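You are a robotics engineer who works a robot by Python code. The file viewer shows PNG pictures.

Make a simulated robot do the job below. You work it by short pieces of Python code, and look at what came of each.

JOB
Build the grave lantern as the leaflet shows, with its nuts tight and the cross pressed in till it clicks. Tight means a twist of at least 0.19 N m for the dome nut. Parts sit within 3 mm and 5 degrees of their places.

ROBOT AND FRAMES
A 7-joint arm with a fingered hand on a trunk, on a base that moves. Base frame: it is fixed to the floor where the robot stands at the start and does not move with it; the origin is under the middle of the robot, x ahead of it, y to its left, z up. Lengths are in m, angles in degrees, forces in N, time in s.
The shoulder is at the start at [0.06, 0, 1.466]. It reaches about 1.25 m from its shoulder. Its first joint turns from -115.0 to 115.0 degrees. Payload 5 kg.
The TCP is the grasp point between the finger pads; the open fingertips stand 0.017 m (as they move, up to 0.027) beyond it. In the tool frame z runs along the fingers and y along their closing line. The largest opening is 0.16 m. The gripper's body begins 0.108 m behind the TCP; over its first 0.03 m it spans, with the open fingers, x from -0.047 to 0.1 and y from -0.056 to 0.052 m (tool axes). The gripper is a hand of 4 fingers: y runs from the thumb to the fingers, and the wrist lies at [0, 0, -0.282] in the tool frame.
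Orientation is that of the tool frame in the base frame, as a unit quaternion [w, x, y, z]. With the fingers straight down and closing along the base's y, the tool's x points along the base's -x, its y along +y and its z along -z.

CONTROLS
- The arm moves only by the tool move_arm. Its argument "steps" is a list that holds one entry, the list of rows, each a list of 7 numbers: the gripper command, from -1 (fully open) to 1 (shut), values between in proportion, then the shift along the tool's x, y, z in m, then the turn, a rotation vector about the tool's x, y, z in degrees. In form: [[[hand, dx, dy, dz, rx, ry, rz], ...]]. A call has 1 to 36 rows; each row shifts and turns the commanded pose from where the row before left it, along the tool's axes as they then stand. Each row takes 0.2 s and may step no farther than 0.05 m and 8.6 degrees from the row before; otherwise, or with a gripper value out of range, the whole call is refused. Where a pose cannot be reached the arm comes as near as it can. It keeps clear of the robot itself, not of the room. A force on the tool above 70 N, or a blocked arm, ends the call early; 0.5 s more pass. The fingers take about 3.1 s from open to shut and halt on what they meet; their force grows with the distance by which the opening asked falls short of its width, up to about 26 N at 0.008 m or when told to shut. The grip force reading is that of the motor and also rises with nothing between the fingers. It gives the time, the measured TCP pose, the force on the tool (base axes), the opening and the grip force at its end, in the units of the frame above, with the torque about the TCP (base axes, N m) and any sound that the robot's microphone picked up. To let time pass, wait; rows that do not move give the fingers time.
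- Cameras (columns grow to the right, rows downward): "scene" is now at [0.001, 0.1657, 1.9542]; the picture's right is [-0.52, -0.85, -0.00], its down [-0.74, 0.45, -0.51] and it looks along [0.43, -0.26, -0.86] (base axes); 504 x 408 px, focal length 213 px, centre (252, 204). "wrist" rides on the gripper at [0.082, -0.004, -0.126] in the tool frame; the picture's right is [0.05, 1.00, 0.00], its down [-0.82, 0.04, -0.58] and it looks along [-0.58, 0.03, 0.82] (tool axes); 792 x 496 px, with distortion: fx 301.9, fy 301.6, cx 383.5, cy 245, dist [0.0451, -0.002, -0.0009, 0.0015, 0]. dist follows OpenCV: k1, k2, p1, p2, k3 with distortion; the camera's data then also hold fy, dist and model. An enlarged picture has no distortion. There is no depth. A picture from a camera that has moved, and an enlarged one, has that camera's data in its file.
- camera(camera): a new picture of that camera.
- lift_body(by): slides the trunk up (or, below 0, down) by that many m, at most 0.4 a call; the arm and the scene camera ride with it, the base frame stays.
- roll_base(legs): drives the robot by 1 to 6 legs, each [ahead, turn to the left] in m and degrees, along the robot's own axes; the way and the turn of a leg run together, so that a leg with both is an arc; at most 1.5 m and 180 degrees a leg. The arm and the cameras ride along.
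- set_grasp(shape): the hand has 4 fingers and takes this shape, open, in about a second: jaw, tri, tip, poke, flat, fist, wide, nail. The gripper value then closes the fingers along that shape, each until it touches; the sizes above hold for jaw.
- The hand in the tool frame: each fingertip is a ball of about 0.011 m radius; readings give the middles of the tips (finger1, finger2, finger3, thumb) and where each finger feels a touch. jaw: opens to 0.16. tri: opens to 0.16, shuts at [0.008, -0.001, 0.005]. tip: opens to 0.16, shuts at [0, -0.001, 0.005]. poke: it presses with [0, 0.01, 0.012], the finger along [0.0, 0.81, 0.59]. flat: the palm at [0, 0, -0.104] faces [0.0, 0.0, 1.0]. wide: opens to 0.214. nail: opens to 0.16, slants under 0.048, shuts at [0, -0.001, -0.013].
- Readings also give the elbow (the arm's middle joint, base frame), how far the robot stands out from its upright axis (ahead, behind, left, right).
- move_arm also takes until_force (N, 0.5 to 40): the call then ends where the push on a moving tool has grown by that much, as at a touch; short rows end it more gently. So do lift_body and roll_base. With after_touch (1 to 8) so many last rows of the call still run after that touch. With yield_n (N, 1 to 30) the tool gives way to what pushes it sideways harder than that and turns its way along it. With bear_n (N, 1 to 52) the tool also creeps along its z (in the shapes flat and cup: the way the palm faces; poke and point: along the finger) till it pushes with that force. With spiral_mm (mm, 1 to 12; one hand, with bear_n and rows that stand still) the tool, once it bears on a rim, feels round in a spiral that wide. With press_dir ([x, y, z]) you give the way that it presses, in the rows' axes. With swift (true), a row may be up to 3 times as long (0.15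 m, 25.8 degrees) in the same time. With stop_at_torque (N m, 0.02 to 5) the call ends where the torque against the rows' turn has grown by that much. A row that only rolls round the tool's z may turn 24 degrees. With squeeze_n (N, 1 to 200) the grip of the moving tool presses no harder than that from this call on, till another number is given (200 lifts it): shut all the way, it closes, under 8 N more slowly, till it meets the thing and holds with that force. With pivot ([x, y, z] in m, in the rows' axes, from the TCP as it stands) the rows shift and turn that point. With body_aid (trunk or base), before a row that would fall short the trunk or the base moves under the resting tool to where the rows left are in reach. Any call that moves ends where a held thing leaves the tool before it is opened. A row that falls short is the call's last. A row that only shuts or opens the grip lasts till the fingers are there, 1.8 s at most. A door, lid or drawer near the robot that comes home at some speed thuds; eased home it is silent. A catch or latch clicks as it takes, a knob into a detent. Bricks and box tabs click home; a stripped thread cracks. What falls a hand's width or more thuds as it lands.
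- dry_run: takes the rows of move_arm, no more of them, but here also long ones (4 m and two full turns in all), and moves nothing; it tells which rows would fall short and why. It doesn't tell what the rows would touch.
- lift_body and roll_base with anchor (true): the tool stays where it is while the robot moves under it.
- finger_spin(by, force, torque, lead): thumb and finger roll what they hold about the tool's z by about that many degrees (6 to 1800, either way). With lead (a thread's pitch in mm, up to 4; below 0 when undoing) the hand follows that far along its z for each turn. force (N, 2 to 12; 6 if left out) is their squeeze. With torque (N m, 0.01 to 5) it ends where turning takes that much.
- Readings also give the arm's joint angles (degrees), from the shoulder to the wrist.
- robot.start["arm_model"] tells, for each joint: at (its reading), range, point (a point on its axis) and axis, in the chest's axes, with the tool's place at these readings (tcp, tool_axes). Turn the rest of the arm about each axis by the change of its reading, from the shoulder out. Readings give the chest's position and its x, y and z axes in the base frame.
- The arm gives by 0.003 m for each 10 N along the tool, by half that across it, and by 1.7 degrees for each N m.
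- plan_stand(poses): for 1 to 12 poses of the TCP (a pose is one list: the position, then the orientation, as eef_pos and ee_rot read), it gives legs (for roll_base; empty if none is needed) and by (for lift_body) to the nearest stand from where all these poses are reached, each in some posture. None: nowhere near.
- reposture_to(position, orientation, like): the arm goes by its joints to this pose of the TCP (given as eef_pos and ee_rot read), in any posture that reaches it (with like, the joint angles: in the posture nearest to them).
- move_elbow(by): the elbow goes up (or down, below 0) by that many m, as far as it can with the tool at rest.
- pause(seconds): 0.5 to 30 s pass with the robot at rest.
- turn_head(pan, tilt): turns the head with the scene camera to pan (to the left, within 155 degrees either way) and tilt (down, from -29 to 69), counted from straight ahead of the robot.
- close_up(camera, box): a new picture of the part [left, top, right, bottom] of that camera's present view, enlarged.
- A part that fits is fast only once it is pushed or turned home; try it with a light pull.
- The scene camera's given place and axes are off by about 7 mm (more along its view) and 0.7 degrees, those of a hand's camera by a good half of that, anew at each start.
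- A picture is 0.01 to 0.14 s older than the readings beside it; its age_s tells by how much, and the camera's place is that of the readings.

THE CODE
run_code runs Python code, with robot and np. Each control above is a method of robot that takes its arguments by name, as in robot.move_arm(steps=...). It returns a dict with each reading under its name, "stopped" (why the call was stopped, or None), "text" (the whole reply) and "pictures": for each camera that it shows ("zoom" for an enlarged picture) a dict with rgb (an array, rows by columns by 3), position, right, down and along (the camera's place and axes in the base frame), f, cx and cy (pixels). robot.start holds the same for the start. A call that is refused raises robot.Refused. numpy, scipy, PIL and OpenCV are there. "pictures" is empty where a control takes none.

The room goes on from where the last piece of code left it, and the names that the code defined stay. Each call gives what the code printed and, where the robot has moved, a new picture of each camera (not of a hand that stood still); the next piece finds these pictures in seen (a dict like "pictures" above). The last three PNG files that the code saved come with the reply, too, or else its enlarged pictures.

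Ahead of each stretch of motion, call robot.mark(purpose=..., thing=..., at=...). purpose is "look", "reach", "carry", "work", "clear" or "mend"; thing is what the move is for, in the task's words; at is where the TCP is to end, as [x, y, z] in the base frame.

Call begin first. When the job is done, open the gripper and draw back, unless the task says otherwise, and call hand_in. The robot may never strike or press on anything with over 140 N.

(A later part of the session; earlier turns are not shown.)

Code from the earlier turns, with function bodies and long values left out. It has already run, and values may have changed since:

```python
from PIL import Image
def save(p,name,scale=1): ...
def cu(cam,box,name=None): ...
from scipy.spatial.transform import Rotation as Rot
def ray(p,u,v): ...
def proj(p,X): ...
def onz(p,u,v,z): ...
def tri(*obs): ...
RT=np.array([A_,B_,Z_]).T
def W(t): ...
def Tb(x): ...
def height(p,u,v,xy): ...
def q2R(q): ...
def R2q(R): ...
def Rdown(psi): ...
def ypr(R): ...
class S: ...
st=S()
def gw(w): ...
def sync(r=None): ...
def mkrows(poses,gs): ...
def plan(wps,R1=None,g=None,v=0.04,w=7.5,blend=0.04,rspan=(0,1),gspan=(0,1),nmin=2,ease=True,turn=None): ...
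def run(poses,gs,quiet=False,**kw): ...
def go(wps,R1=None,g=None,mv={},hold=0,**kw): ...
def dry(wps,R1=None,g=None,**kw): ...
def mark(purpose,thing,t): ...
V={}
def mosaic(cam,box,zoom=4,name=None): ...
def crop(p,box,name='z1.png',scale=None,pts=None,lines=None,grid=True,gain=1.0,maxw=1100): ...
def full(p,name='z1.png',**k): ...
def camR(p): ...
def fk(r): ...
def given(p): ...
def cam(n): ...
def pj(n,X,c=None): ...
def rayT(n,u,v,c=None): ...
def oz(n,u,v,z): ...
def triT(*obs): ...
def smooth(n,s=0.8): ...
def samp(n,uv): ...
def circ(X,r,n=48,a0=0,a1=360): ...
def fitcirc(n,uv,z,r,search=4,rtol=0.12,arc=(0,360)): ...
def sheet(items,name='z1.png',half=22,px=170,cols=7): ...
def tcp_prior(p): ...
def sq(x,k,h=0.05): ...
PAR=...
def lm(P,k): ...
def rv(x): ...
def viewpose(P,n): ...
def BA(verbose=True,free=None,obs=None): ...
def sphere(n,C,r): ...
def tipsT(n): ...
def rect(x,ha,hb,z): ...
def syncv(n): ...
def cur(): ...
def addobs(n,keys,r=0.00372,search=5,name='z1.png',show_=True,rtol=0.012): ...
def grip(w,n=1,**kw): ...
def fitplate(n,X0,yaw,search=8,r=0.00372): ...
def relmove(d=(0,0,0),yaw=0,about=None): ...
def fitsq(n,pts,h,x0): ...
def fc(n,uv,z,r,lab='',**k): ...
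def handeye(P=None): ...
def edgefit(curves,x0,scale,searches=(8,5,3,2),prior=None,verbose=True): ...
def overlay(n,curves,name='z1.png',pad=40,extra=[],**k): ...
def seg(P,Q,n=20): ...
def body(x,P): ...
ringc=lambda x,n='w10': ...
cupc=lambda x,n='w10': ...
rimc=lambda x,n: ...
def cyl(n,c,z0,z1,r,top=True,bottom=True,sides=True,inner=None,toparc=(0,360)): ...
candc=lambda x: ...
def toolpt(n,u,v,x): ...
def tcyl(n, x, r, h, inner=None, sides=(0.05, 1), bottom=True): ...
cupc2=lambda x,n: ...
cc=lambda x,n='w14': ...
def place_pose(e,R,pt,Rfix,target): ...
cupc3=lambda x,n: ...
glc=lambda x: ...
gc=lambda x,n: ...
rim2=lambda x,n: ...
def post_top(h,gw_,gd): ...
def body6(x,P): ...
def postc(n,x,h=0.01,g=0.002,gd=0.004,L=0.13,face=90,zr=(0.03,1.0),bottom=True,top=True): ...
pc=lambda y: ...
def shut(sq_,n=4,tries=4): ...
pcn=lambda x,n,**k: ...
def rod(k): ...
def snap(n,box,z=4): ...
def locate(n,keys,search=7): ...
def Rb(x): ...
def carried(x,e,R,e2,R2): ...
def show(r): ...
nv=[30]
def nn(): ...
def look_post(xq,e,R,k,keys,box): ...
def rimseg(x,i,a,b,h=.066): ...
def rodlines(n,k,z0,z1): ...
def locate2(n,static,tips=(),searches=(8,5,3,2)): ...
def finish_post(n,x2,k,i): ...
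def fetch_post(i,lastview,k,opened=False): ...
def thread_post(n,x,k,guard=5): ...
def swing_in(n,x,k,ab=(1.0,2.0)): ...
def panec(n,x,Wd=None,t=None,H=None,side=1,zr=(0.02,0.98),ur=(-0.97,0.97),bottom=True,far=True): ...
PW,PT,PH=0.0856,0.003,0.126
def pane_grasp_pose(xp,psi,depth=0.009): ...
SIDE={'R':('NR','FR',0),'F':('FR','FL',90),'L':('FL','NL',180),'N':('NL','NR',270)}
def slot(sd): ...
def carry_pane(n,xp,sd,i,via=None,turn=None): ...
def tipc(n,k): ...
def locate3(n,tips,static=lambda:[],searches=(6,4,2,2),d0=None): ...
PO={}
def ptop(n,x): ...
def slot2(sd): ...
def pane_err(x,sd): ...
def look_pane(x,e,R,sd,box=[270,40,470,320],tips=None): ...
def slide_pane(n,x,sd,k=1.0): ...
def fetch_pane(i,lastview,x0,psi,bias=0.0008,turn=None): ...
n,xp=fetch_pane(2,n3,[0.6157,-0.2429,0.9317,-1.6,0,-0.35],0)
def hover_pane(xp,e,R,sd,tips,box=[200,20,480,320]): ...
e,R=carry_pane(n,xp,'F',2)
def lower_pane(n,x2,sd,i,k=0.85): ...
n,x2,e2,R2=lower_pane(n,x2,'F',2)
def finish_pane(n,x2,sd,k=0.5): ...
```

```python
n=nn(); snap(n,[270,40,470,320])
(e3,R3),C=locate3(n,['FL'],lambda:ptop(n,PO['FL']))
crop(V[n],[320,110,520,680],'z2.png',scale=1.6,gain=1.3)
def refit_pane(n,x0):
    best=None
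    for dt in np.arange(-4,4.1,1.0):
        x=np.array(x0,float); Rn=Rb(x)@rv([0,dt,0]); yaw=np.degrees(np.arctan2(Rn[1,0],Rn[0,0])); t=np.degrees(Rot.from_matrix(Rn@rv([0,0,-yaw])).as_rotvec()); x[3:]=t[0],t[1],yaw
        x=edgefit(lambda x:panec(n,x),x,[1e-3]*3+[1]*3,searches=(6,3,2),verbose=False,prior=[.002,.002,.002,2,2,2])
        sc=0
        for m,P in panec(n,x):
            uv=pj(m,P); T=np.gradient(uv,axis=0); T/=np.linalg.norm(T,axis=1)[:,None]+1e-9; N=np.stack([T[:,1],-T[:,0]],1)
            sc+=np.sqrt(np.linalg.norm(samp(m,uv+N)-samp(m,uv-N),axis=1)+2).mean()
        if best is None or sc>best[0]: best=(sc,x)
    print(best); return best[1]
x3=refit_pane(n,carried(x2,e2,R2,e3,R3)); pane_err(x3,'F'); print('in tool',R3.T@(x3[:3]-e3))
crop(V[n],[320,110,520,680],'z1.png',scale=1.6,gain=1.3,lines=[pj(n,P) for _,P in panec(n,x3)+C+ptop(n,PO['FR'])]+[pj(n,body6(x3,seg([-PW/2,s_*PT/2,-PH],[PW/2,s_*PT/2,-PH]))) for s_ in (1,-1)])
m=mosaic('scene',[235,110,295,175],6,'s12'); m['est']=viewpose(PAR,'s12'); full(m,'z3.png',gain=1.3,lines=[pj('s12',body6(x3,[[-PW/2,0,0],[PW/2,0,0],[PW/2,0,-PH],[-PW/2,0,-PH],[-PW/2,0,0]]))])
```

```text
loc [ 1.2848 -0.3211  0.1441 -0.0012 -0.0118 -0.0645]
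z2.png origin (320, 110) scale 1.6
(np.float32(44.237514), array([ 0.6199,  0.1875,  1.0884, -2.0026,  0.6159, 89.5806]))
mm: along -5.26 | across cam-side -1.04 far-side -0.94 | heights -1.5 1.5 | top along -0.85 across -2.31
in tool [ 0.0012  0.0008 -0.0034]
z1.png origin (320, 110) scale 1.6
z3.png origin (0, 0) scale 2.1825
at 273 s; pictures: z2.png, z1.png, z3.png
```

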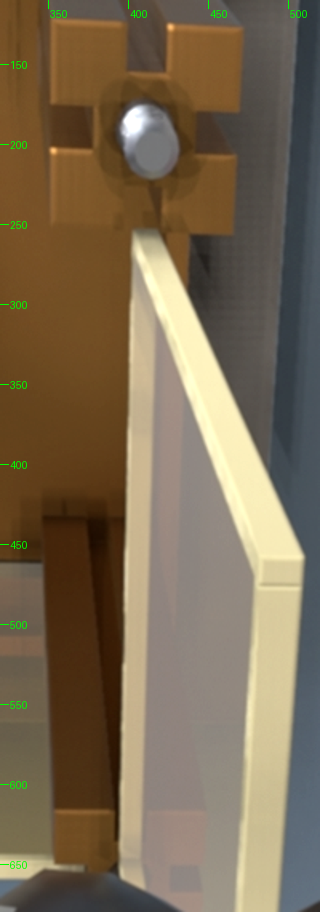

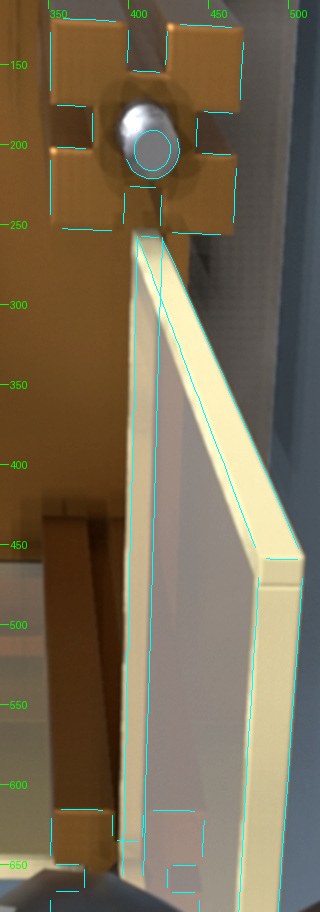

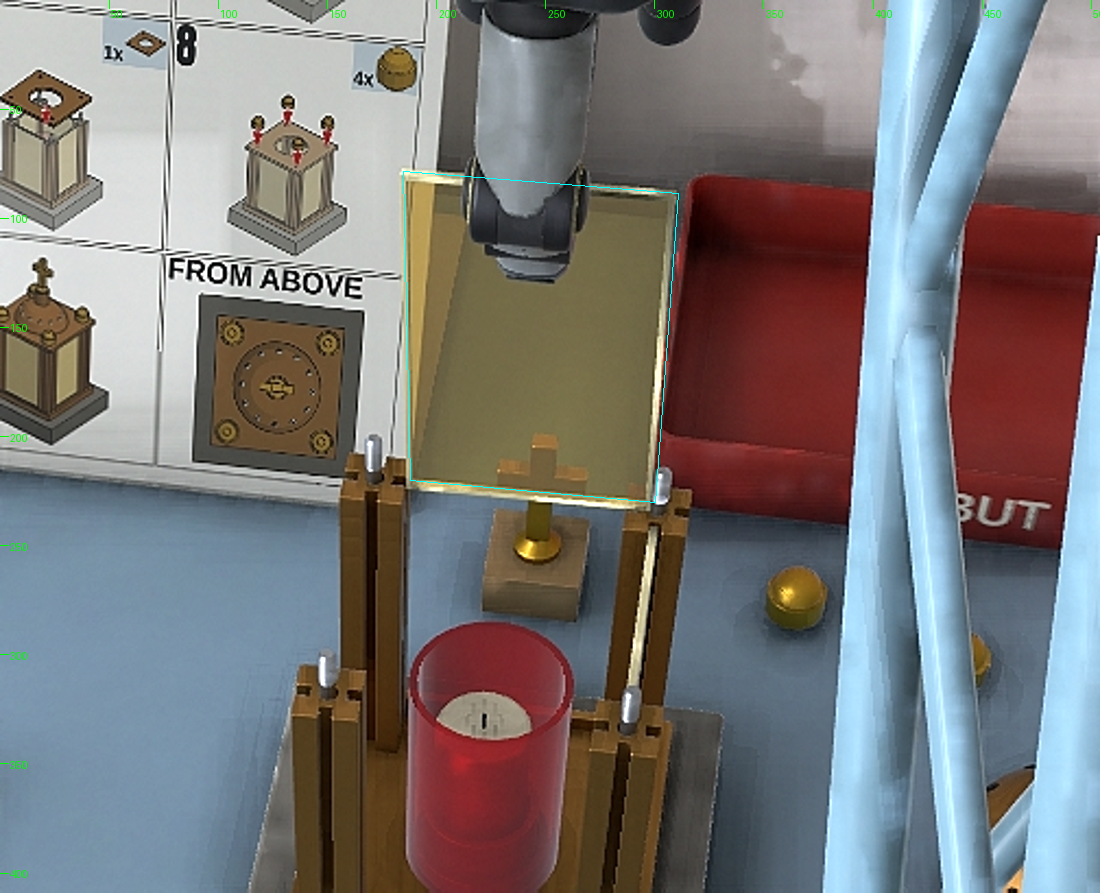

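```python
def paneface(n,x,H):
    o,_=cam(n); sg=np.sign((Rb(x).T@(o-x[:3]))[1]); h=PW/2; v=sg*PT/2
    return [(n,body6(x,seg([-h*.8,v,-H],[h*.8,v,-H]))),(n,body6(x,seg([-h*.95,-v,0],[-h*.6,-v,0],8))),(n,body6(x,seg([h*.95,-v,0],[h*.6,-v,0],8)))]
x0=np.r_[x3,0.128]; x0[3]=-1.6
y=edgefit(lambda y:panec(n,y[:6],H=y[6])+paneface('s12',y[:6],y[6]),x0,[1e-3]*3+[1]*3+[1e-3],searches=(3,2,2))
for nm in ('w55','w56'): print(nm,V[nm]['_tcp'][0])
for nm in sorted(k for k in V if k[0]=='w' and k[1:].isdigit() and int(k[1:])>=60): print(nm,V[nm]['_tcp'][0],ypr(RT@V[nm]['_tcp'][1]),V[nm]['read']['joint angles'],V[nm]['read']['chest position'])
PH=0.128
x3=edgefit(lambda x:panec(n,x),y[:6],[1e-3]*3+[1]*3,searches=(3,2,2)); pane_err(x3,'F')
crop(V[n],[340,200,520,500],'z1.png',scale=2.5,gain=1.1,lines=[pj(n,P) for _,P in panec(n,x3)+C])
```

```text
fit [ 0.6199  0.1875  1.0885 -1.8347  0.6823 89.5922  0.1287] med res 0.26 sd [0.     0.0001 0.0001 0.0458 0.0442 0.0499 0.0003]
w55 [0.5693 0.14   1.1126]
w56 [0.5672 0.1405 1.0859]
w60 [0.6168 0.1884 1.1141] (np.float64(89.59), array([4.73, 0.11])) [26.7, 15.1, 1.8, 111.8, -2.1, 48.5, 17.0] [0.0, 0.0011, 1.1662]
w61 [0.6185 0.1861 1.0885] (np.float64(89.52), array([4.7 , 0.12])) [28.6, 16.9, 3.8, 112.9, -3.1, 45.7, 17.6] [0.0003, 0.0009, 1.166]
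w62 [0.6181 0.1867 1.0847] (np.float64(89.77), array([4.73, 0.14])) [28.5, 17.2, 3.7, 113.1, -3.1, 45.2, 17.7] [0.0002, 0.0011, 1.166]
w63 [0.6194 0.1863 1.0849] (np.float64(89.7), array([4.74, 0.13])) [28.5, 17.2, 3.7, 113.1, -3.1, 45.2, 17.7] [0.0002, 0.0011, 1.166]
fit [ 0.6199  0.1876  1.0886 -1.8036  0.7114 89.6003] med res 0.26 sd [0.     0.0001 0.0001 0.04   0.0412 0.0499]
mm: along -4.75 | across cam-side -0.75 far-side -0.68 | heights -3.1 -0.4 | top along -0.72 across -2.28
z1.png origin (340, 200) scale 2.5
at 273 s; pictures: z1.png
```

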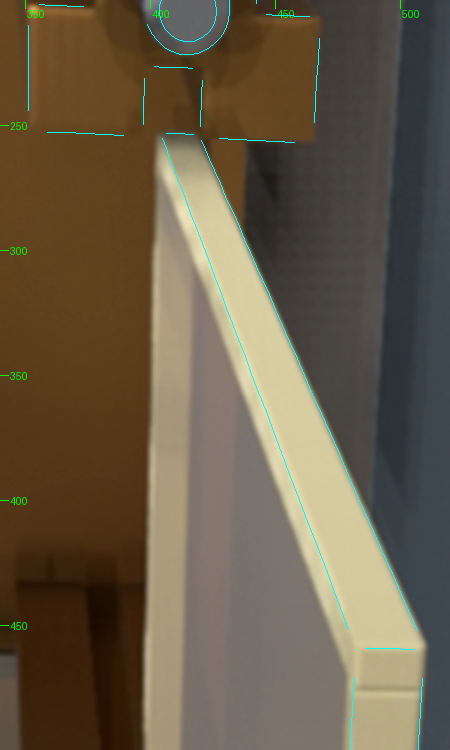

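```python
e3,R3=V[n]['_tcp']; syncv(n); c=cur(); mid,yaw=slot2('F')
p,R1=place_pose(e3,R3,body6(x3,[0,0,-PH]),rv([0,0,yaw])@Rb(x3).T,mid+[0,0,0.003])
mark('mend','pane 2',p)
poses,gs=plan([c+[0,0,0.007]],v=0.004,ease=False)
sp,sR=st.p,st.R; st.p,st.R=poses[-1]
p2,g2=plan([p+[0,0,0.004]],R1,w=0.7,ease=False); st.p,st.R=p2[-1]
p3,g3=plan([p],v=0.002,ease=False); st.p,st.R=sp,sR
run(poses+p2+p3,gs+g2+g3)
n,x2,e2,R2=look_pane(x3,e3,R3,'F'); print(x2)
```

```text
t 275.4 [0.6153 0.1879 1.0888] yaw 90.25 [5.56 2.23] d [-1.9  0.7 -0.9] F [ 0.2  0.6 -0.1] M [-0.01 -0.02  0.01] w 0.0 gf 8.1 
loc [ 0.2907 -0.5171 -0.0387 -0.0146  0.0018 -0.3254]
mm: along 2.27 | across cam-side 0.67 far-side 0.63 | heights 10.9 11.1 | top along 2.64 across 2.42
[ 0.6152  0.191   1.1015 -0.1711 -0.7932 89.6856]
at 275 s; pictures: scene, wrist, z1.png
```

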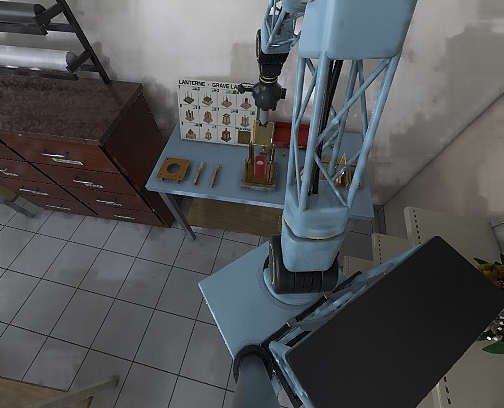

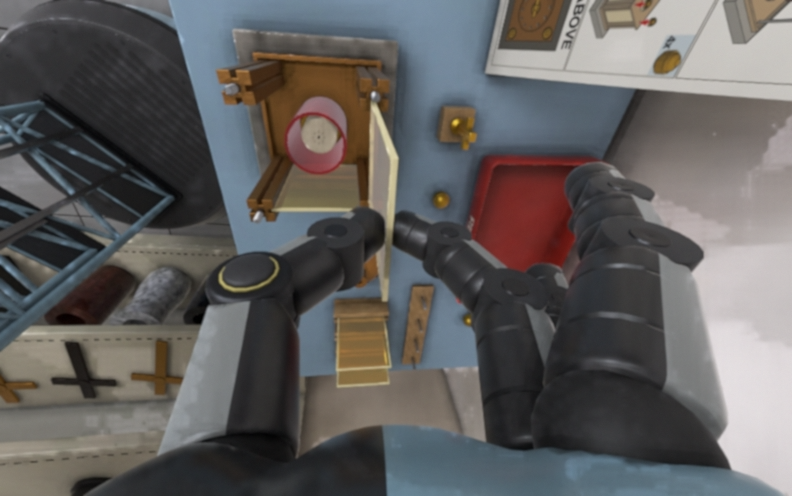

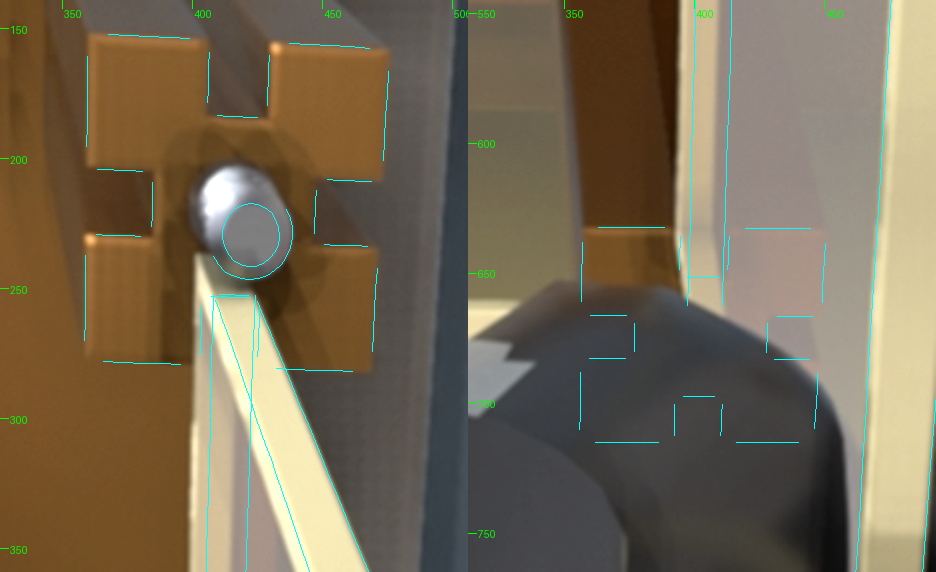

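```python
def snap_scene(box):
    sn='s%d'%(100+nv[0]); nv[0]+=1; m=mosaic('scene',box,6,sn); m['est']=viewpose(PAR,sn); return sn
def paneface(n,x,H=None):
    H=H or PH; o,_=cam(n); sg=np.sign((Rb(x).T@(o-x[:3]))[1]); h=PW/2; v=sg*PT/2
    return [(n,body6(x,seg([-h*.8,v,-H],[h*.8,v,-H]))),(n,body6(x,seg([-h*.95,-v,0],[-h*.6,-v,0],8))),(n,body6(x,seg([h*.95,-v,0],[h*.6,-v,0],8))),(n,body6(x,seg([h,0,-H*.1],[h,0,-H*.9]))),(n,body6(x,seg([-h,0,-H*.1],[-h,0,-H*.9])))]
sn=snap_scene([235,110,295,175])
x0=carried(x3,e3,R3,e2,R2); print(x0); x0[3]+=1.6
x2=edgefit(lambda x:panec(n,x,bottom=False,zr=(0.02,0.85))+paneface(sn,x),x0,[1e-3]*3+[1]*3,searches=(4,3,2,2),prior=[.001,.001,.0003,1,1,1]); pane_err(x2,'F'); print('in tool',R2.T@(x2[:3]-e2))
crop(V[n],[340,160,520,500],'z1.png',scale=2.5,gain=1.1,lines=[pj(n,P) for _,P in panec(n,x2)]+[pj(n,body6(x2,seg([-PW/2,s_*PT/2,-PH],[PW/2,s_*PT/2,-PH]))) for s_ in (1,-1)])
overlay(sn,paneface(sn,x2),'z2.png',pad=30,gain=1.2)
```

```text
[ 0.6166  0.1887  1.0929  0.1867 -0.1392 89.8493]
fit [ 0.6167  0.1882  1.0924  1.5901 -0.0561 89.8954] med res 0.31 sd [0.     0.0001 0.0002 0.1113 0.0597 0.0497]
mm: along 3.39 | across cam-side 0.99 far-side 0.63 | heights 3.2 0.8 | top along -0.16 across 0.91
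in tool [ 0.0007  0.0008 -0.0032]
z1.png origin (340, 160) scale 2.5
z2.png origin (147, 42) scale 4.1096
at 275 s; pictures: z1.png, z2.png
```

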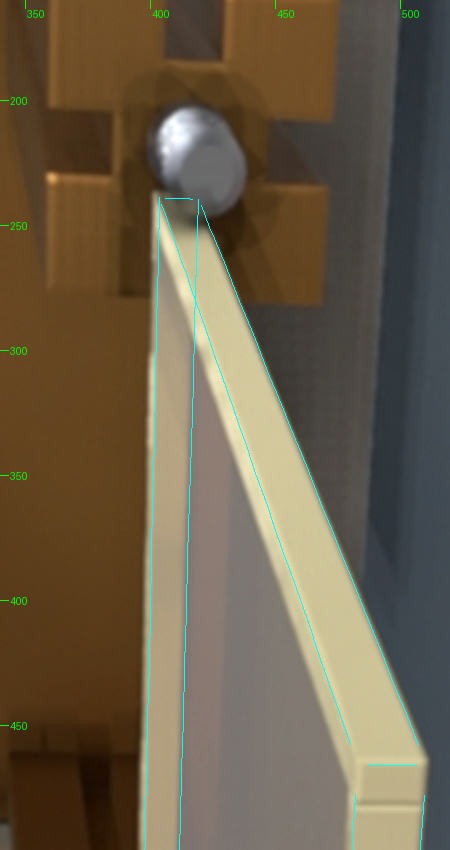

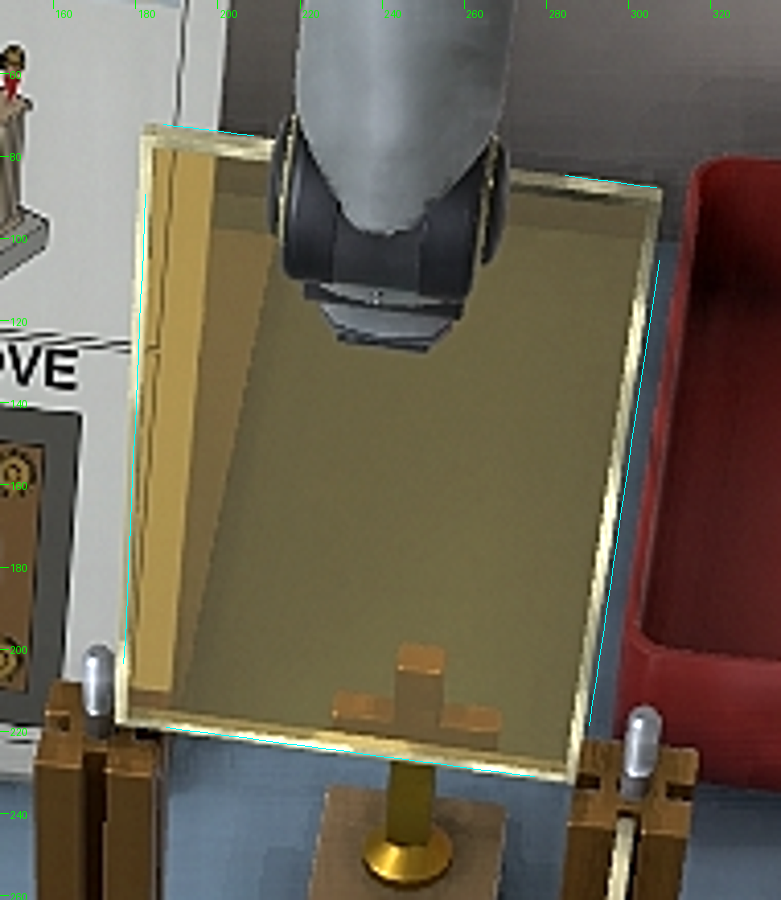

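```python
eo,Ro=V['w61']['_tcp']
xo=edgefit(lambda x:panec('w61',x),carried(xp,e,R,eo,Ro)+[0,0,0,0.3,0.7,0],[1e-3]*3+[1]*3,searches=(8,4,2),prior=[.002,.002,.0005,1,1,1]); pane_err(xo,'F')
xn=carried(xo,eo,Ro,e2,R2); print(xn); xn[3]-=0.15; xn[4]=x2[4]; xn[5]=x2[5]
syncv(n); c=cur()
p,R1=place_pose(e2,R2,body6(xn,[0,0,-PH]),rv([xn[3],0,0]).T,mid+[0,0,0.0035])
mark('mend','pane 2',p)
poses,gs=plan([p+[0,0,0.003]],R1,w=0.7,ease=False)
sp,sR=st.p,st.R; st.p,st.R=poses[-1]
p3,g3=plan([p],v=0.002,ease=False); st.p,st.R=sp,sR
run(poses+p3,gs+g3)
def look_pane(x,e,R,sd,box=[270,40,470,320],scene=True):
    n=nn(); snap(n,box); k0,k1,psi=SIDE[sd]
    def static(): return ptop(n,PO[k1])+ptop(n,PO[k0])
    (e2,R2),C=locate3(n,[k1],static)
    x2=edgefit(lambda x:panec(n,x),carried(x,e,R,e2,R2),[1e-3]*3+[1]*3,searches=(6,4,3,2),verbose=False,prior=[.001,.001,.0005,1,1,1]); print(x2,'in tool',R2.T@(x2[:3]-e2)); pane_err(x2,sd)
    u=pj(n,np.r_[PO[k1][:2],0.9625])[0]; v=pj(n,np.r_[PO[k0][:2],0.9625])[0]
    L=[pj(n,P) for _,P in C+panec(n,x2)]+[pj(n,body6(x2,seg([-PW/2,s_*PT/2,-PH],[PW/2,s_*PT/2,-PH]))) for s_ in (1,-1)]
    a=crop(V[n],[u[0]-80,u[1]-70,u[0]+80,u[1]+110],None,scale=3,lines=L,gain=1.2); b=crop(V[n],[v[0]-80,v[1]-110,v[0]+80,v[1]+70],None,scale=3,lines=L,gain=1.2)
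    im=Image.new('RGB',(a.width*2,a.height)); im.paste(a,(0,0)); im.paste(b,(a.width,0)); im.save('z1.png')
    return n,x2,e2,R2
n,x2,e2,R2=look_pane(xn,e2,R2,'F')
```

```text
fit [ 0.619   0.1869  1.0921  0.0711  0.7553 89.492 ] med res 0.28 sd [0.     0.0001 0.0001 0.038  0.0408 0.0485]
mm: along -1.26 | across cam-side 0.19 far-side 0.44 | heights 1.7 1.6 | top along -1.41 across -1.38
[ 0.6165  0.1883  1.0928  2.0541 -0.1239 89.9388]
t 276.7 [0.6152 0.1873 1.09  ] yaw 90.41 [5.42 0.29] d [-1.9 -0.2 -0.3] F [-0.2 -0.2 -1. ] M [0.   0.   0.03] w 0.0 gf 8.4 
loc [ 0.9064 -0.526   0.6984 -0.0262  0.0103 -0.1347]
[ 0.6173  0.1884  1.0948 -0.0288  0.3328 90.1295] in tool [ 0.0009  0.0008 -0.0036]
mm: along -0.01 | across cam-side 1.36 far-side 0.66 | heights 4.3 4.3 | top along 0.06 across 0.27
at 277 s; pictures: scene, wrist, z1.png
```

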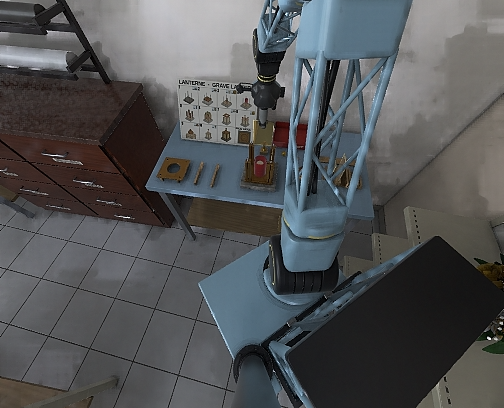

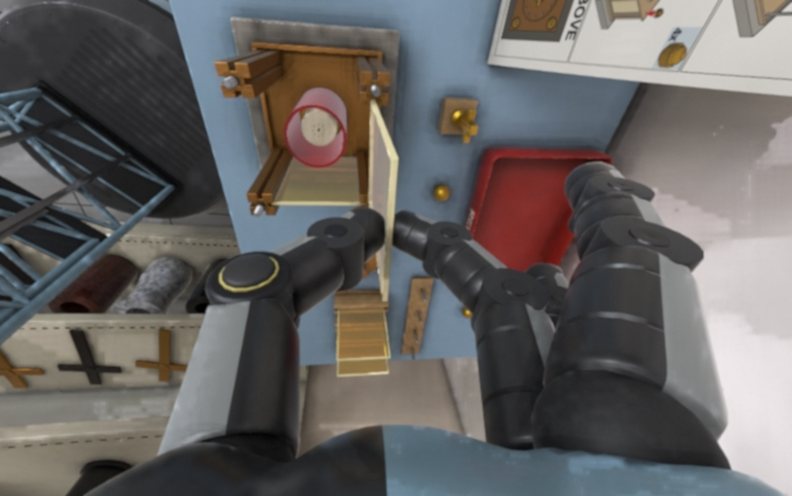

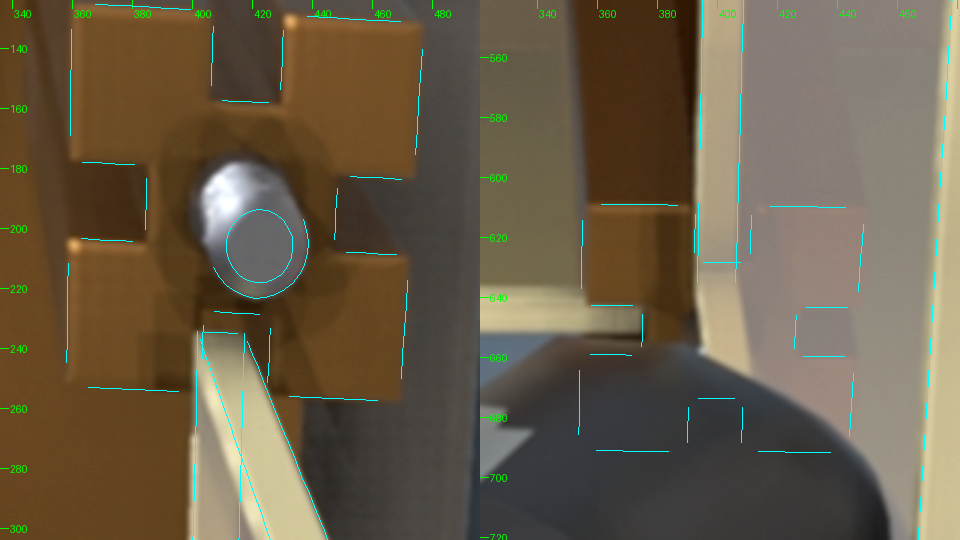

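```python
def nudge(n,x,sd,k=0.9,ky=0.7,dz=-0.0018):
    e,R=V[n]['_tcp']; syncv(n); mid,yaw=slot2(sd); bot=body6(x,[0,0,-PH]); dy=(yaw-x[5]+180)%360-180
    p,R1=place_pose(e,R,bot,rv([0,0,dy*ky if abs(dy)>0.3 else 0]),np.r_[bot[:2]+k*(mid-bot)[:2],bot[2]+dz])
    go([p],R1,ease=False,nmin=2)
    return look_pane(x,e,R,sd)
n,x2,e2,R2=nudge(n,x2,'F')
```

```text
t 277.4 [0.6173 0.1873 1.0901] yaw 89.64 [5.27 0.2 ] d [-0.4 -0.2  0.8] F [-0.7  0.6 -0.6] M [ 0.03 -0.   -0.01] w 0.0 gf 8.3 
loc [ 0.4608 -0.6783  0.109  -0.005  -0.0056 -0.2157]
[ 0.6189  0.1886  1.093  -0.1102  0.1975 89.5053] in tool [ 0.0009  0.0008 -0.0036]
mm: along 0.06 | across cam-side -0.93 far-side -0.70 | heights 2.5 2.6 | top along 0.30 across -1.25
at 277 s; pictures: scene, wrist, z1.png
```

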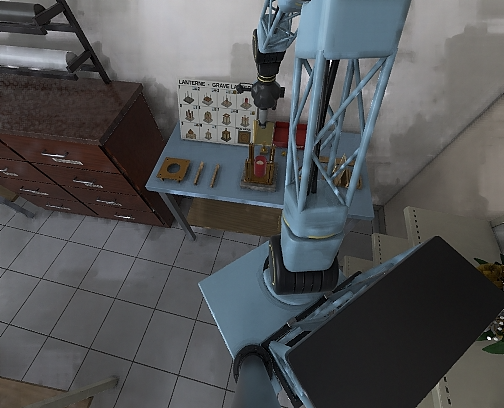

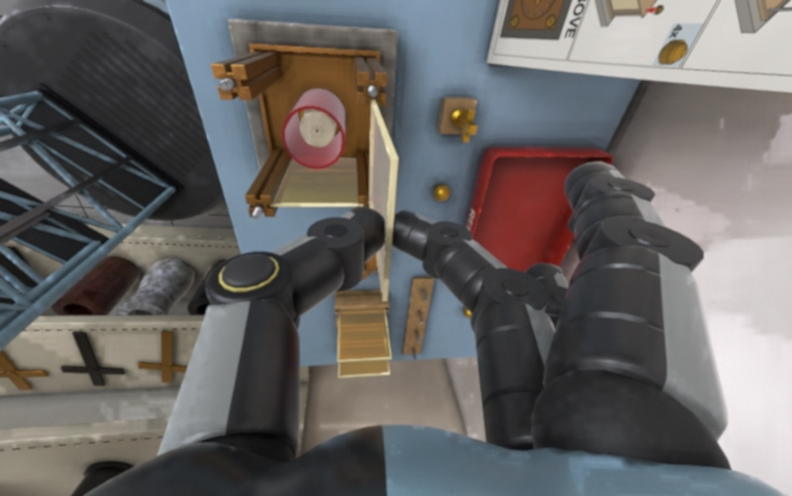

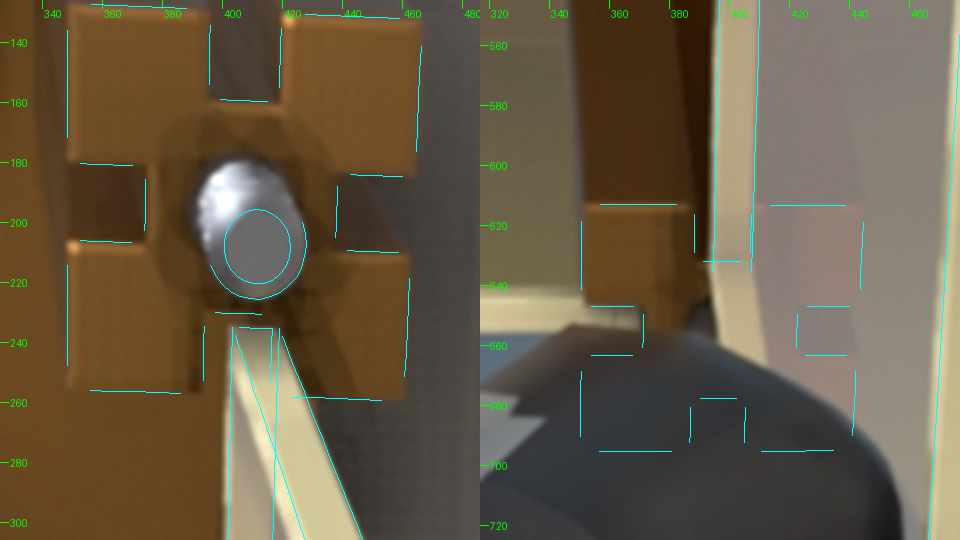

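```python
n,x2,e2,R2=nudge(n,x2,'F',k=0.3,dz=-0.0007)
```

```text
t 278.2 [0.6158 0.1878 1.0881] yaw 89.74 [5.27 0.2 ] d [-2.3  0.1 -0.6] F [-0.2 -1.1 -0.3] M [ 0.01 -0.01  0.  ] w 0.0 gf 8.0 
loc [ 1.4421 -0.3058  0.0201 -0.0003  0.0078 -0.2277]
[ 0.6181  0.1884  1.0921 -0.0726  0.3144 89.4784] in tool [ 0.0009  0.0008 -0.0036]
mm: along -0.09 | across cam-side 0.09 far-side 0.35 | heights 1.5 1.6 | top along 0.07 across -0.48
at 278 s; pictures: scene, wrist, z1.png
```

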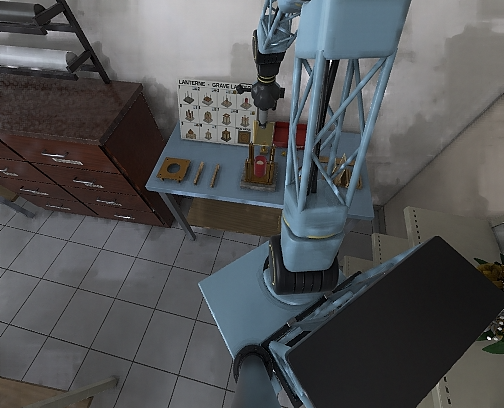

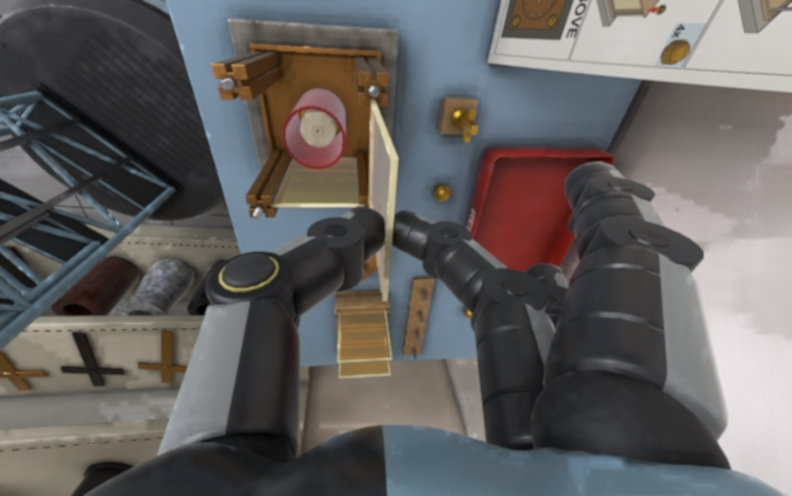

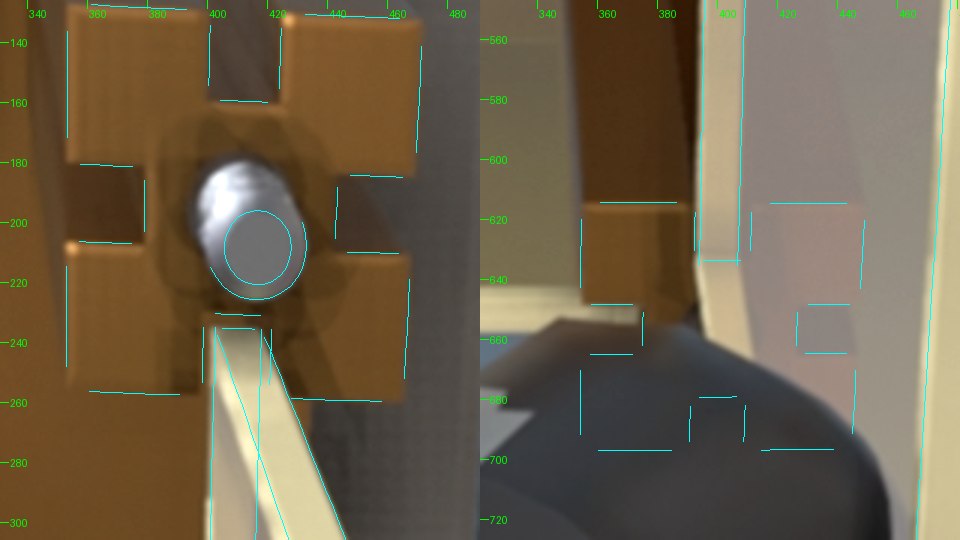

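```python
def finish_pane(n,x2,sd,k=0.0):
    e2,R2=V[n]['_tcp']
    r,ok=slide_pane(n,x2,sd,k)
    if not ok: return n,x2,ok
    n3=nn(); e3,R3=snap(n3,[290,60,480,330]); x3=edgefit(lambda x:panec(n3,x,bottom=False,zr=(0.02,0.05)),carried(x2,e2,R2,e3,R3),[1e-3]*3+[1]*3,searches=(6,3,2),prior=[.003,.003,.003,.2,.2,1])
    full(V[n3],'z1.png',lines=[pj(n3,P) for _,P in panec(n3,x3)],gain=1.3,scale=0.5); return n3,x3,ok
mark('carry','pane 2',np.r_[mid[:2],0.956])
n3,x3,ok=finish_pane(n,x2,'F',0.0)
```

```text
t 279.8 [0.6164 0.1884 1.0797] yaw 89.74 [5.27 0.2 ] d [-1.2  0.9  0.9] F [-0.2 -0.3 -1.3] M [-0.01  0.01 -0.02] w 0.0 gf 7.7 
t 284.8 [0.6158 0.1874 0.9653] yaw 89.74 [5.27 0.2 ] d [-1.3 -0.1  0.5] F [-0.4 -0.1 -1.6] M [ 0.03 -0.    0.  ] w 0.0 gf 8.0 
t 287.3 [0.6145 0.1879 0.9555] yaw 89.74 [5.27 0.2 ] d [-2.6  0.4  2.7] F [-0.3 -0.4  0.6] M [ 0.01 -0.02  0.  ] w 0.0 gf 8.5 STOP stopped in row 9: the force on the tool changed by as much as was aske
expected end 0.9568464824808951
fit [ 0.6155  0.1911  0.9627  1.4534  0.2798 90.1883] med res 0.24 sd [0.0002 0.0005 0.001  0.6375 0.1946 0.1066]
z1.png origin (0, 0) scale 0.5
at 287 s; pictures: scene, wrist, z1.png
```

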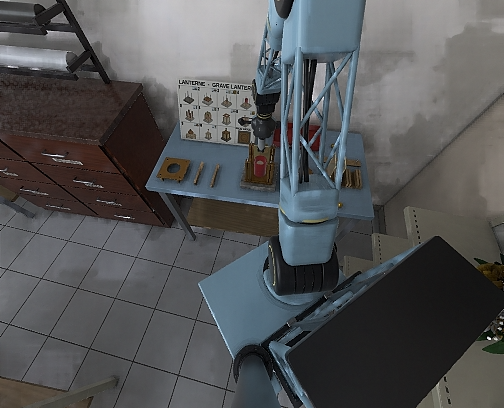

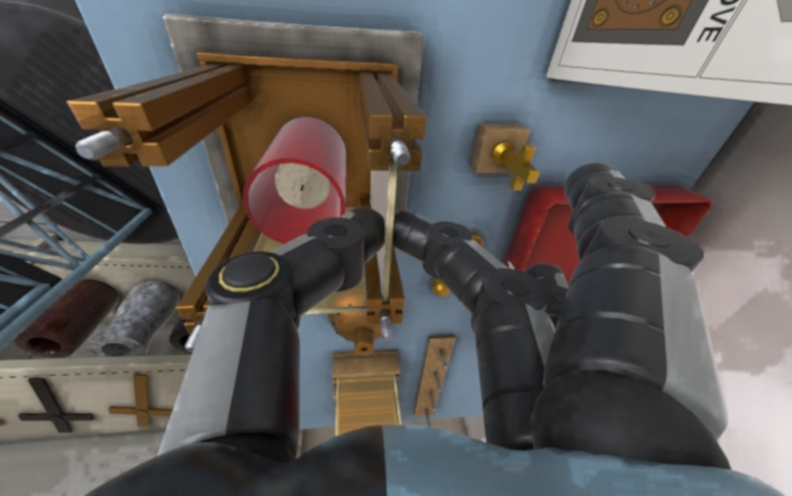

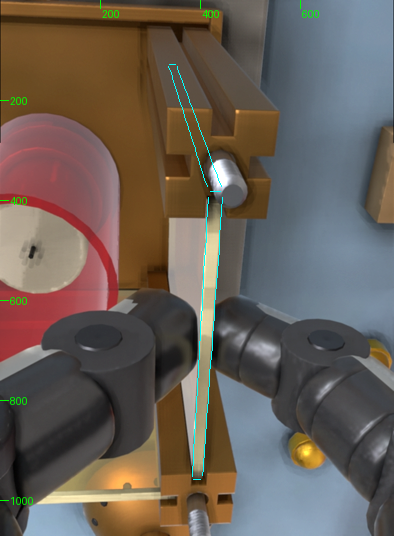

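```python
n,xp=fetch_pane(3,n3,[0.6152,-0.1928,0.9317,-1.55,0,-0.4],180,bias=0.0032,turn=1)
```

```text
t 293.8 [ 0.6151 -0.1912  0.957 ] yaw 179.54 [0.24 3.38] d [-0.1  1.  -0.7] F [ 0.  -0.4 -0.4] M [-0.01 -0.01  0.03] w 0.0154 gf 0.0 
[77.0, 32.4, 16.6, 109.5, -8.5, 40.6, -105.4]
fit [ 0.6147 -0.1929 -1.5255 -0.4538] med res 0.21 sd [0.     0.     0.0487 0.0476]
z2.png origin (184, 0) scale 0.6
t 295.6 [ 0.6146 -0.1968  0.9289] yaw 179.53 [0.34 3.41] d [-0.  -1.1  1.2] F [-0.2 -0.6 -0.5] M [ 0.04 -0.    0.06] w 0.0154 gf 0.1 
t 297.6 [ 0.6143 -0.1968  0.9287] yaw 179.53 [0.34 3.41] d [-0.3 -1.1  1. ] F [-0.5  0.3 -0.5] M [ 0.02  0.03 -0.01] w 0.0 gf 8.2 
[[0.0298, 0.1039, 0.0009], [-0.0004, 0.0089, 0.0062], [-0.0299, 0.1008, 0.0022], [0.0003, -0.0126, 0.004]]
[None, [-0.0007, 0.0007, 0.0055], None, [-0.0005, -0.0016, 0.0039]]
fit [ 0.615  -0.1974  0.1273 -0.4693] med res 0.24 sd [0.     0.     0.0425 0.0441]
in tool [ 0.0001 -0.0007 -0.0028]
z3.png origin (209, 7) scale 0.6
at 298 s; pictures: scene, wrist, z2.png, z3.png
```

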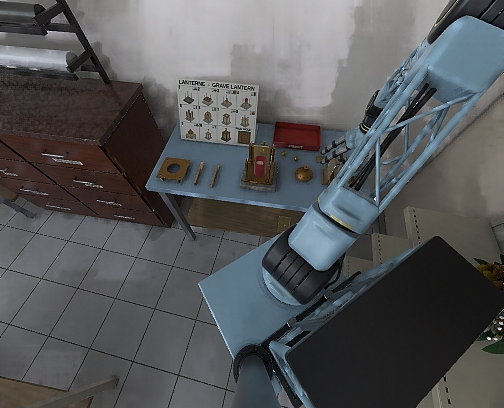

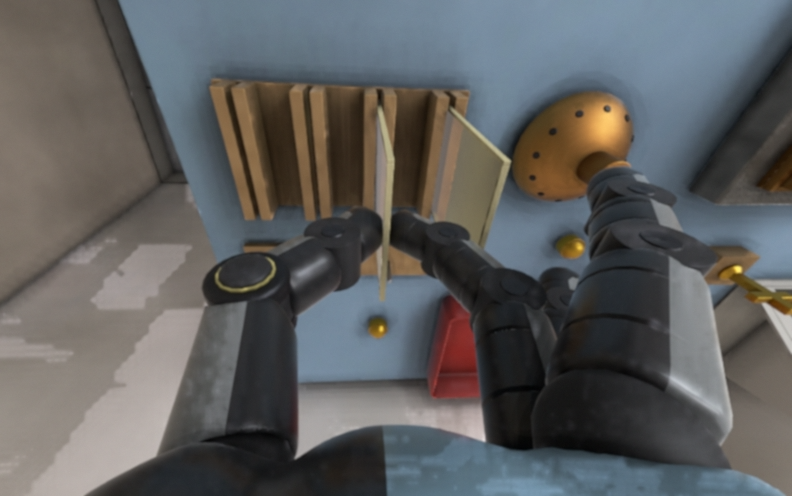

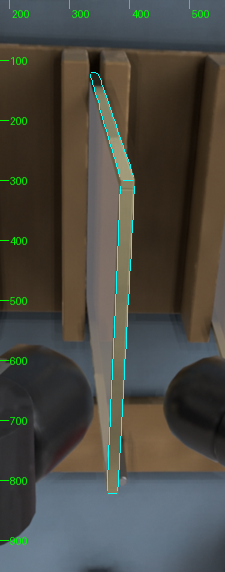

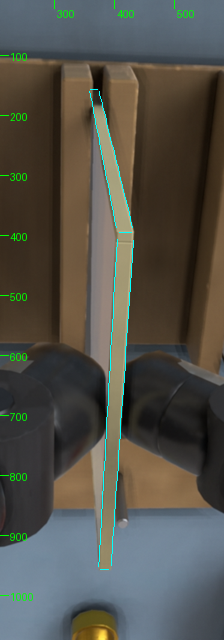

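```python
def hover_pane(xp,e,R,sd,tips,box=[200,20,480,320]):
    n=nn(); snap(n,box); k0,k1,psi=SIDE[sd]
    (e2,R2),C=locate3(n,tips)
    for k in (k0,k1):
        y=edgefit(lambda x:ptop(n,x),PO[k],[1e-3,1e-3,1],searches=(5,3,2),prior=[.0005,.0005,1],verbose=False); print(k,'moved mm',np.round((y-PO[k])*[1000,1000,1],2),y); PO[k]=y
    x2=edgefit(lambda x:panec(n,x),carried(xp,e,R,e2,R2),[1e-3]*3+[1]*3,searches=(10,6,3,2),prior=[.001,.001,.0007,1,1,1]); pane_err(x2,sd)
    overlay(n,C+sum([ptop(n,PO[k]) for k in (k0,k1)],[])+panec(n,x2),pad=15,gain=1.2)
    return n,x2,e2,R2
e,R=carry_pane(n,xp,'L',3)
n,x2,e2,R2=hover_pane(xp,e,R,'L',['NL','NR','FR'])
```

```text
t 298.9 [ 0.6155 -0.1967  0.9637] yaw 179.53 [0.34 3.41] d [ 0.4 -0.2 -0.2] F [ 0.4 -0.  -1.1] M [ 0.03 -0.   -0.02] w 0.0 gf 7.9 
t 303.2 [0.5653 0.2403 1.1178] yaw 179.53 [0.34 3.41] d [-2.5  0.7  1.6] F [ 0.7 -1.1 -1.7] M [ 0.02 -0.01 -0.01] w 0.0 gf 8.3 
[47.5, 15.0, 30.8, 113.8, -5.8, 51.8, -63.2]
loc [ 1.0193 -0.4339 -0.1718  0.0148  0.0392 -0.1584]
FL moved mm [-0.1   0.03 -0.32] [ 0.6178  0.2377 -0.9605]
NL moved mm [-0.05  0.08 -0.13] [0.5176 0.2385 1.0656]
fit [  0.5663   0.2396   1.121    0.2141   0.1761 179.4116] med res 0.15 sd [0.0001 0.     0.0001 0.0616 0.0385 0.0518]
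mm: along 1.86 | across cam-side -2.05 far-side -1.85 | heights 30.7 30.4 | top along 1.46 across -1.47
z1.png origin (146, 174) scale 0.9464
at 303 s; pictures: scene, wrist, z1.png
```

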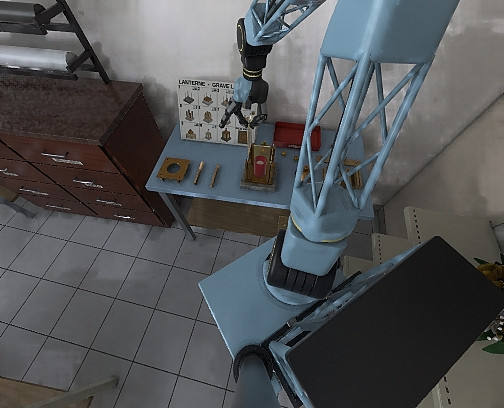

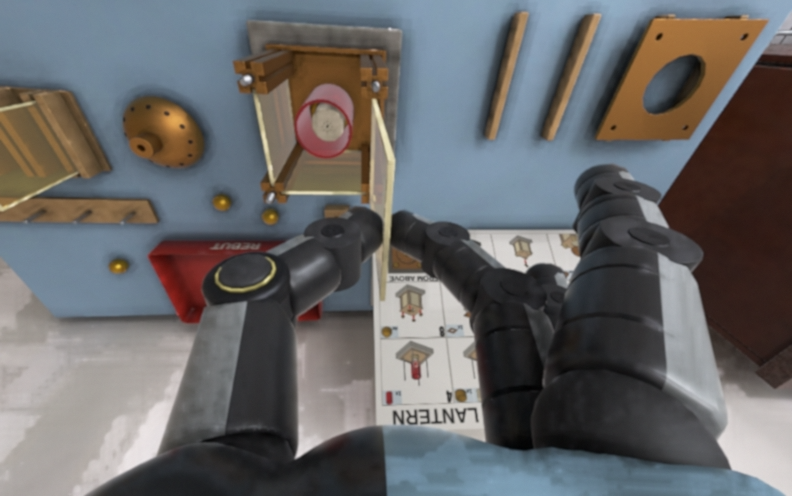

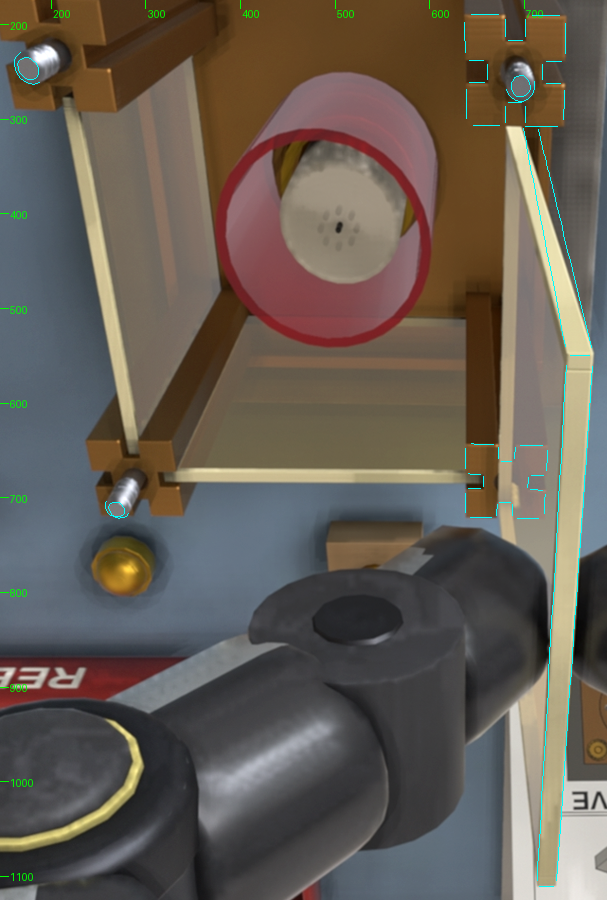

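```python
def escore(curves):
    sc=0
    for m,P in curves:
        uv=pj(m,P); T=np.gradient(uv,axis=0); T/=np.linalg.norm(T,axis=1)[:,None]+1e-9; N=np.stack([T[:,1],-T[:,0]],1)
        sc+=np.sqrt(np.linalg.norm(samp(m,uv+N)-samp(m,uv-N),axis=1)+2).mean()
    return sc
def rot_local(x,d):
    Rn=Rb(x)@rv(d); yaw=np.degrees(np.arctan2(Rn[1,0],Rn[0,0])); t=np.degrees(Rot.from_matrix(Rn@rv([0,0,-yaw])).as_rotvec()); return np.r_[x[:3],t[0],t[1],yaw]
def fit_pane(n,x0,rolls=(-2,-1,0,1,2),pitches=(0,)):
    res=[]
    for a in rolls:
        for b in pitches:
            x=edgefit(lambda x:panec(n,x),rot_local(x0,[a,b,0]),[1e-3]*3+[1]*3,searches=(6,3,2),verbose=False,prior=[.001,.001,.0005,1,1,1]); res.append((escore(panec(n,x)),x))
    res.sort(key=lambda t:-t[0]); print('scores',[round(float(s_),1) for s_,_ in res],res[0][1]); return res[0][1]
x2=fit_pane(n,carried(xp,e,R,e2,R2)); pane_err(x2,'L')
crop(V[n],[620,180,800,600],'z1.png',scale=2,gain=1.1,lines=[pj(n,P) for _,P in panec(n,x2)]+[pj(n,body6(x2,seg([-PW/2,s_*PT/2,-PH],[PW/2,s_*PT/2,-PH]))) for s_ in (1,-1)])
```

```text
scores [59.8, 59.8, 40.1, 39.6, 36.4] [  0.5662   0.2396   1.121   -1.3213   0.1463 179.3616]
mm: along 1.77 | across cam-side 1.33 far-side 1.61 | heights 30.6 30.4 | top along 1.46 across -1.48
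z1.png origin (620, 180) scale 2
at 303 s; pictures: z1.png
```

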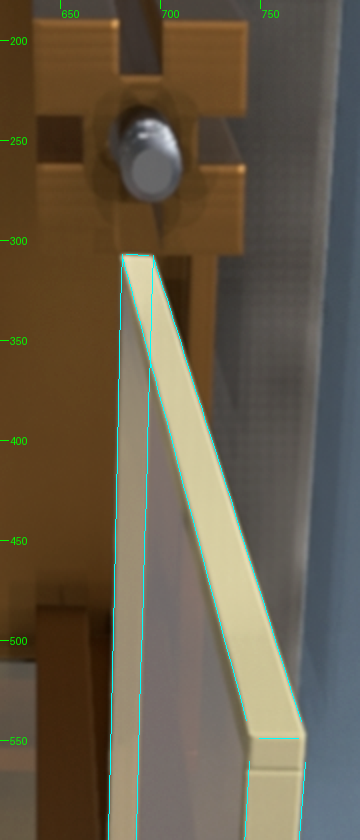

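```python
def look_pane(x,e,R,sd,box=[270,40,470,320]):
    n=nn(); snap(n,box); k0,k1,psi=SIDE[sd]
    def static(): return ptop(n,PO[k1])+ptop(n,PO[k0])
    (e2,R2),C=locate3(n,[k1],static)
    x2=fit_pane(n,carried(x,e,R,e2,R2),rolls=(-.8,0,.8)); print('in tool',R2.T@(x2[:3]-e2)); pane_err(x2,sd)
    u=pj(n,np.r_[PO[k1][:2],0.9625])[0]; v=pj(n,np.r_[PO[k0][:2],0.9625])[0]
    L=[pj(n,P) for _,P in C+panec(n,x2)]+[pj(n,body6(x2,seg([-PW/2,s_*PT/2,-PH],[PW/2,s_*PT/2,-PH]))) for s_ in (1,-1)]
    a=crop(V[n],[u[0]-70,u[1]-60,u[0]+70,u[1]+100],None,scale=3,lines=L,gain=1.2); b=crop(V[n],[v[0]-70,v[1]-100,v[0]+70,v[1]+60],None,scale=3,lines=L,gain=1.2)
    im=Image.new('RGB',(a.width*2,a.height)); im.paste(a,(0,0)); im.paste(b,(a.width,0)); im.save('z1.png')
    return n,x2,e2,R2
def lower_pane(n,x2,sd,i,k=0.75,tilt=(0,0)):
    e2,R2=V[n]['_tcp']; syncv(n); mid,yaw=slot2(sd); bot=body6(x2,[0,0,-PH])
    tgt=np.r_[bot[:2]+k*(mid-bot)[:2],mid[2]+0.005]
    p,R1=place_pose(e2,R2,bot,rv([tilt[0],tilt[1],0]),tgt)
    mark('carry','pane %d'%i,[p[0],p[1],0.956])
    go([p+[0,0,0.016],p],R1,v=0.006,ease=False,blend=0.003,rspan=(0,0.4))
    return look_pane(x2,e2,R2,sd)
n,x2,e2,R2=lower_pane(n,x2,'L',3,tilt=(0.9,0))
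```

```text
t 304.6 [0.5667 0.2391 1.0903] yaw 179.39 [0.18 4.21] d [-1.1 -0.3 -2.1] F [ 0.1 -0.1 -0.8] M [ 0.02  0.03 -0.03] w 0.0 gf 7.5 
loc [ 1.2122  0.213   1.4412  0.0062  0.0036 -0.1194]
scores [53.5, 53.5, 36.9] [  0.5688   0.2383   1.0944  -1.0365   0.0226 179.3724]
in tool [ 0.0001 -0.0003 -0.0031]
mm: along -1.02 | across cam-side 1.99 far-side 2.25 | heights 4.0 3.9 | top along -1.05 across -0.20
at 305 s; pictures: scene, wrist, z1.png
```

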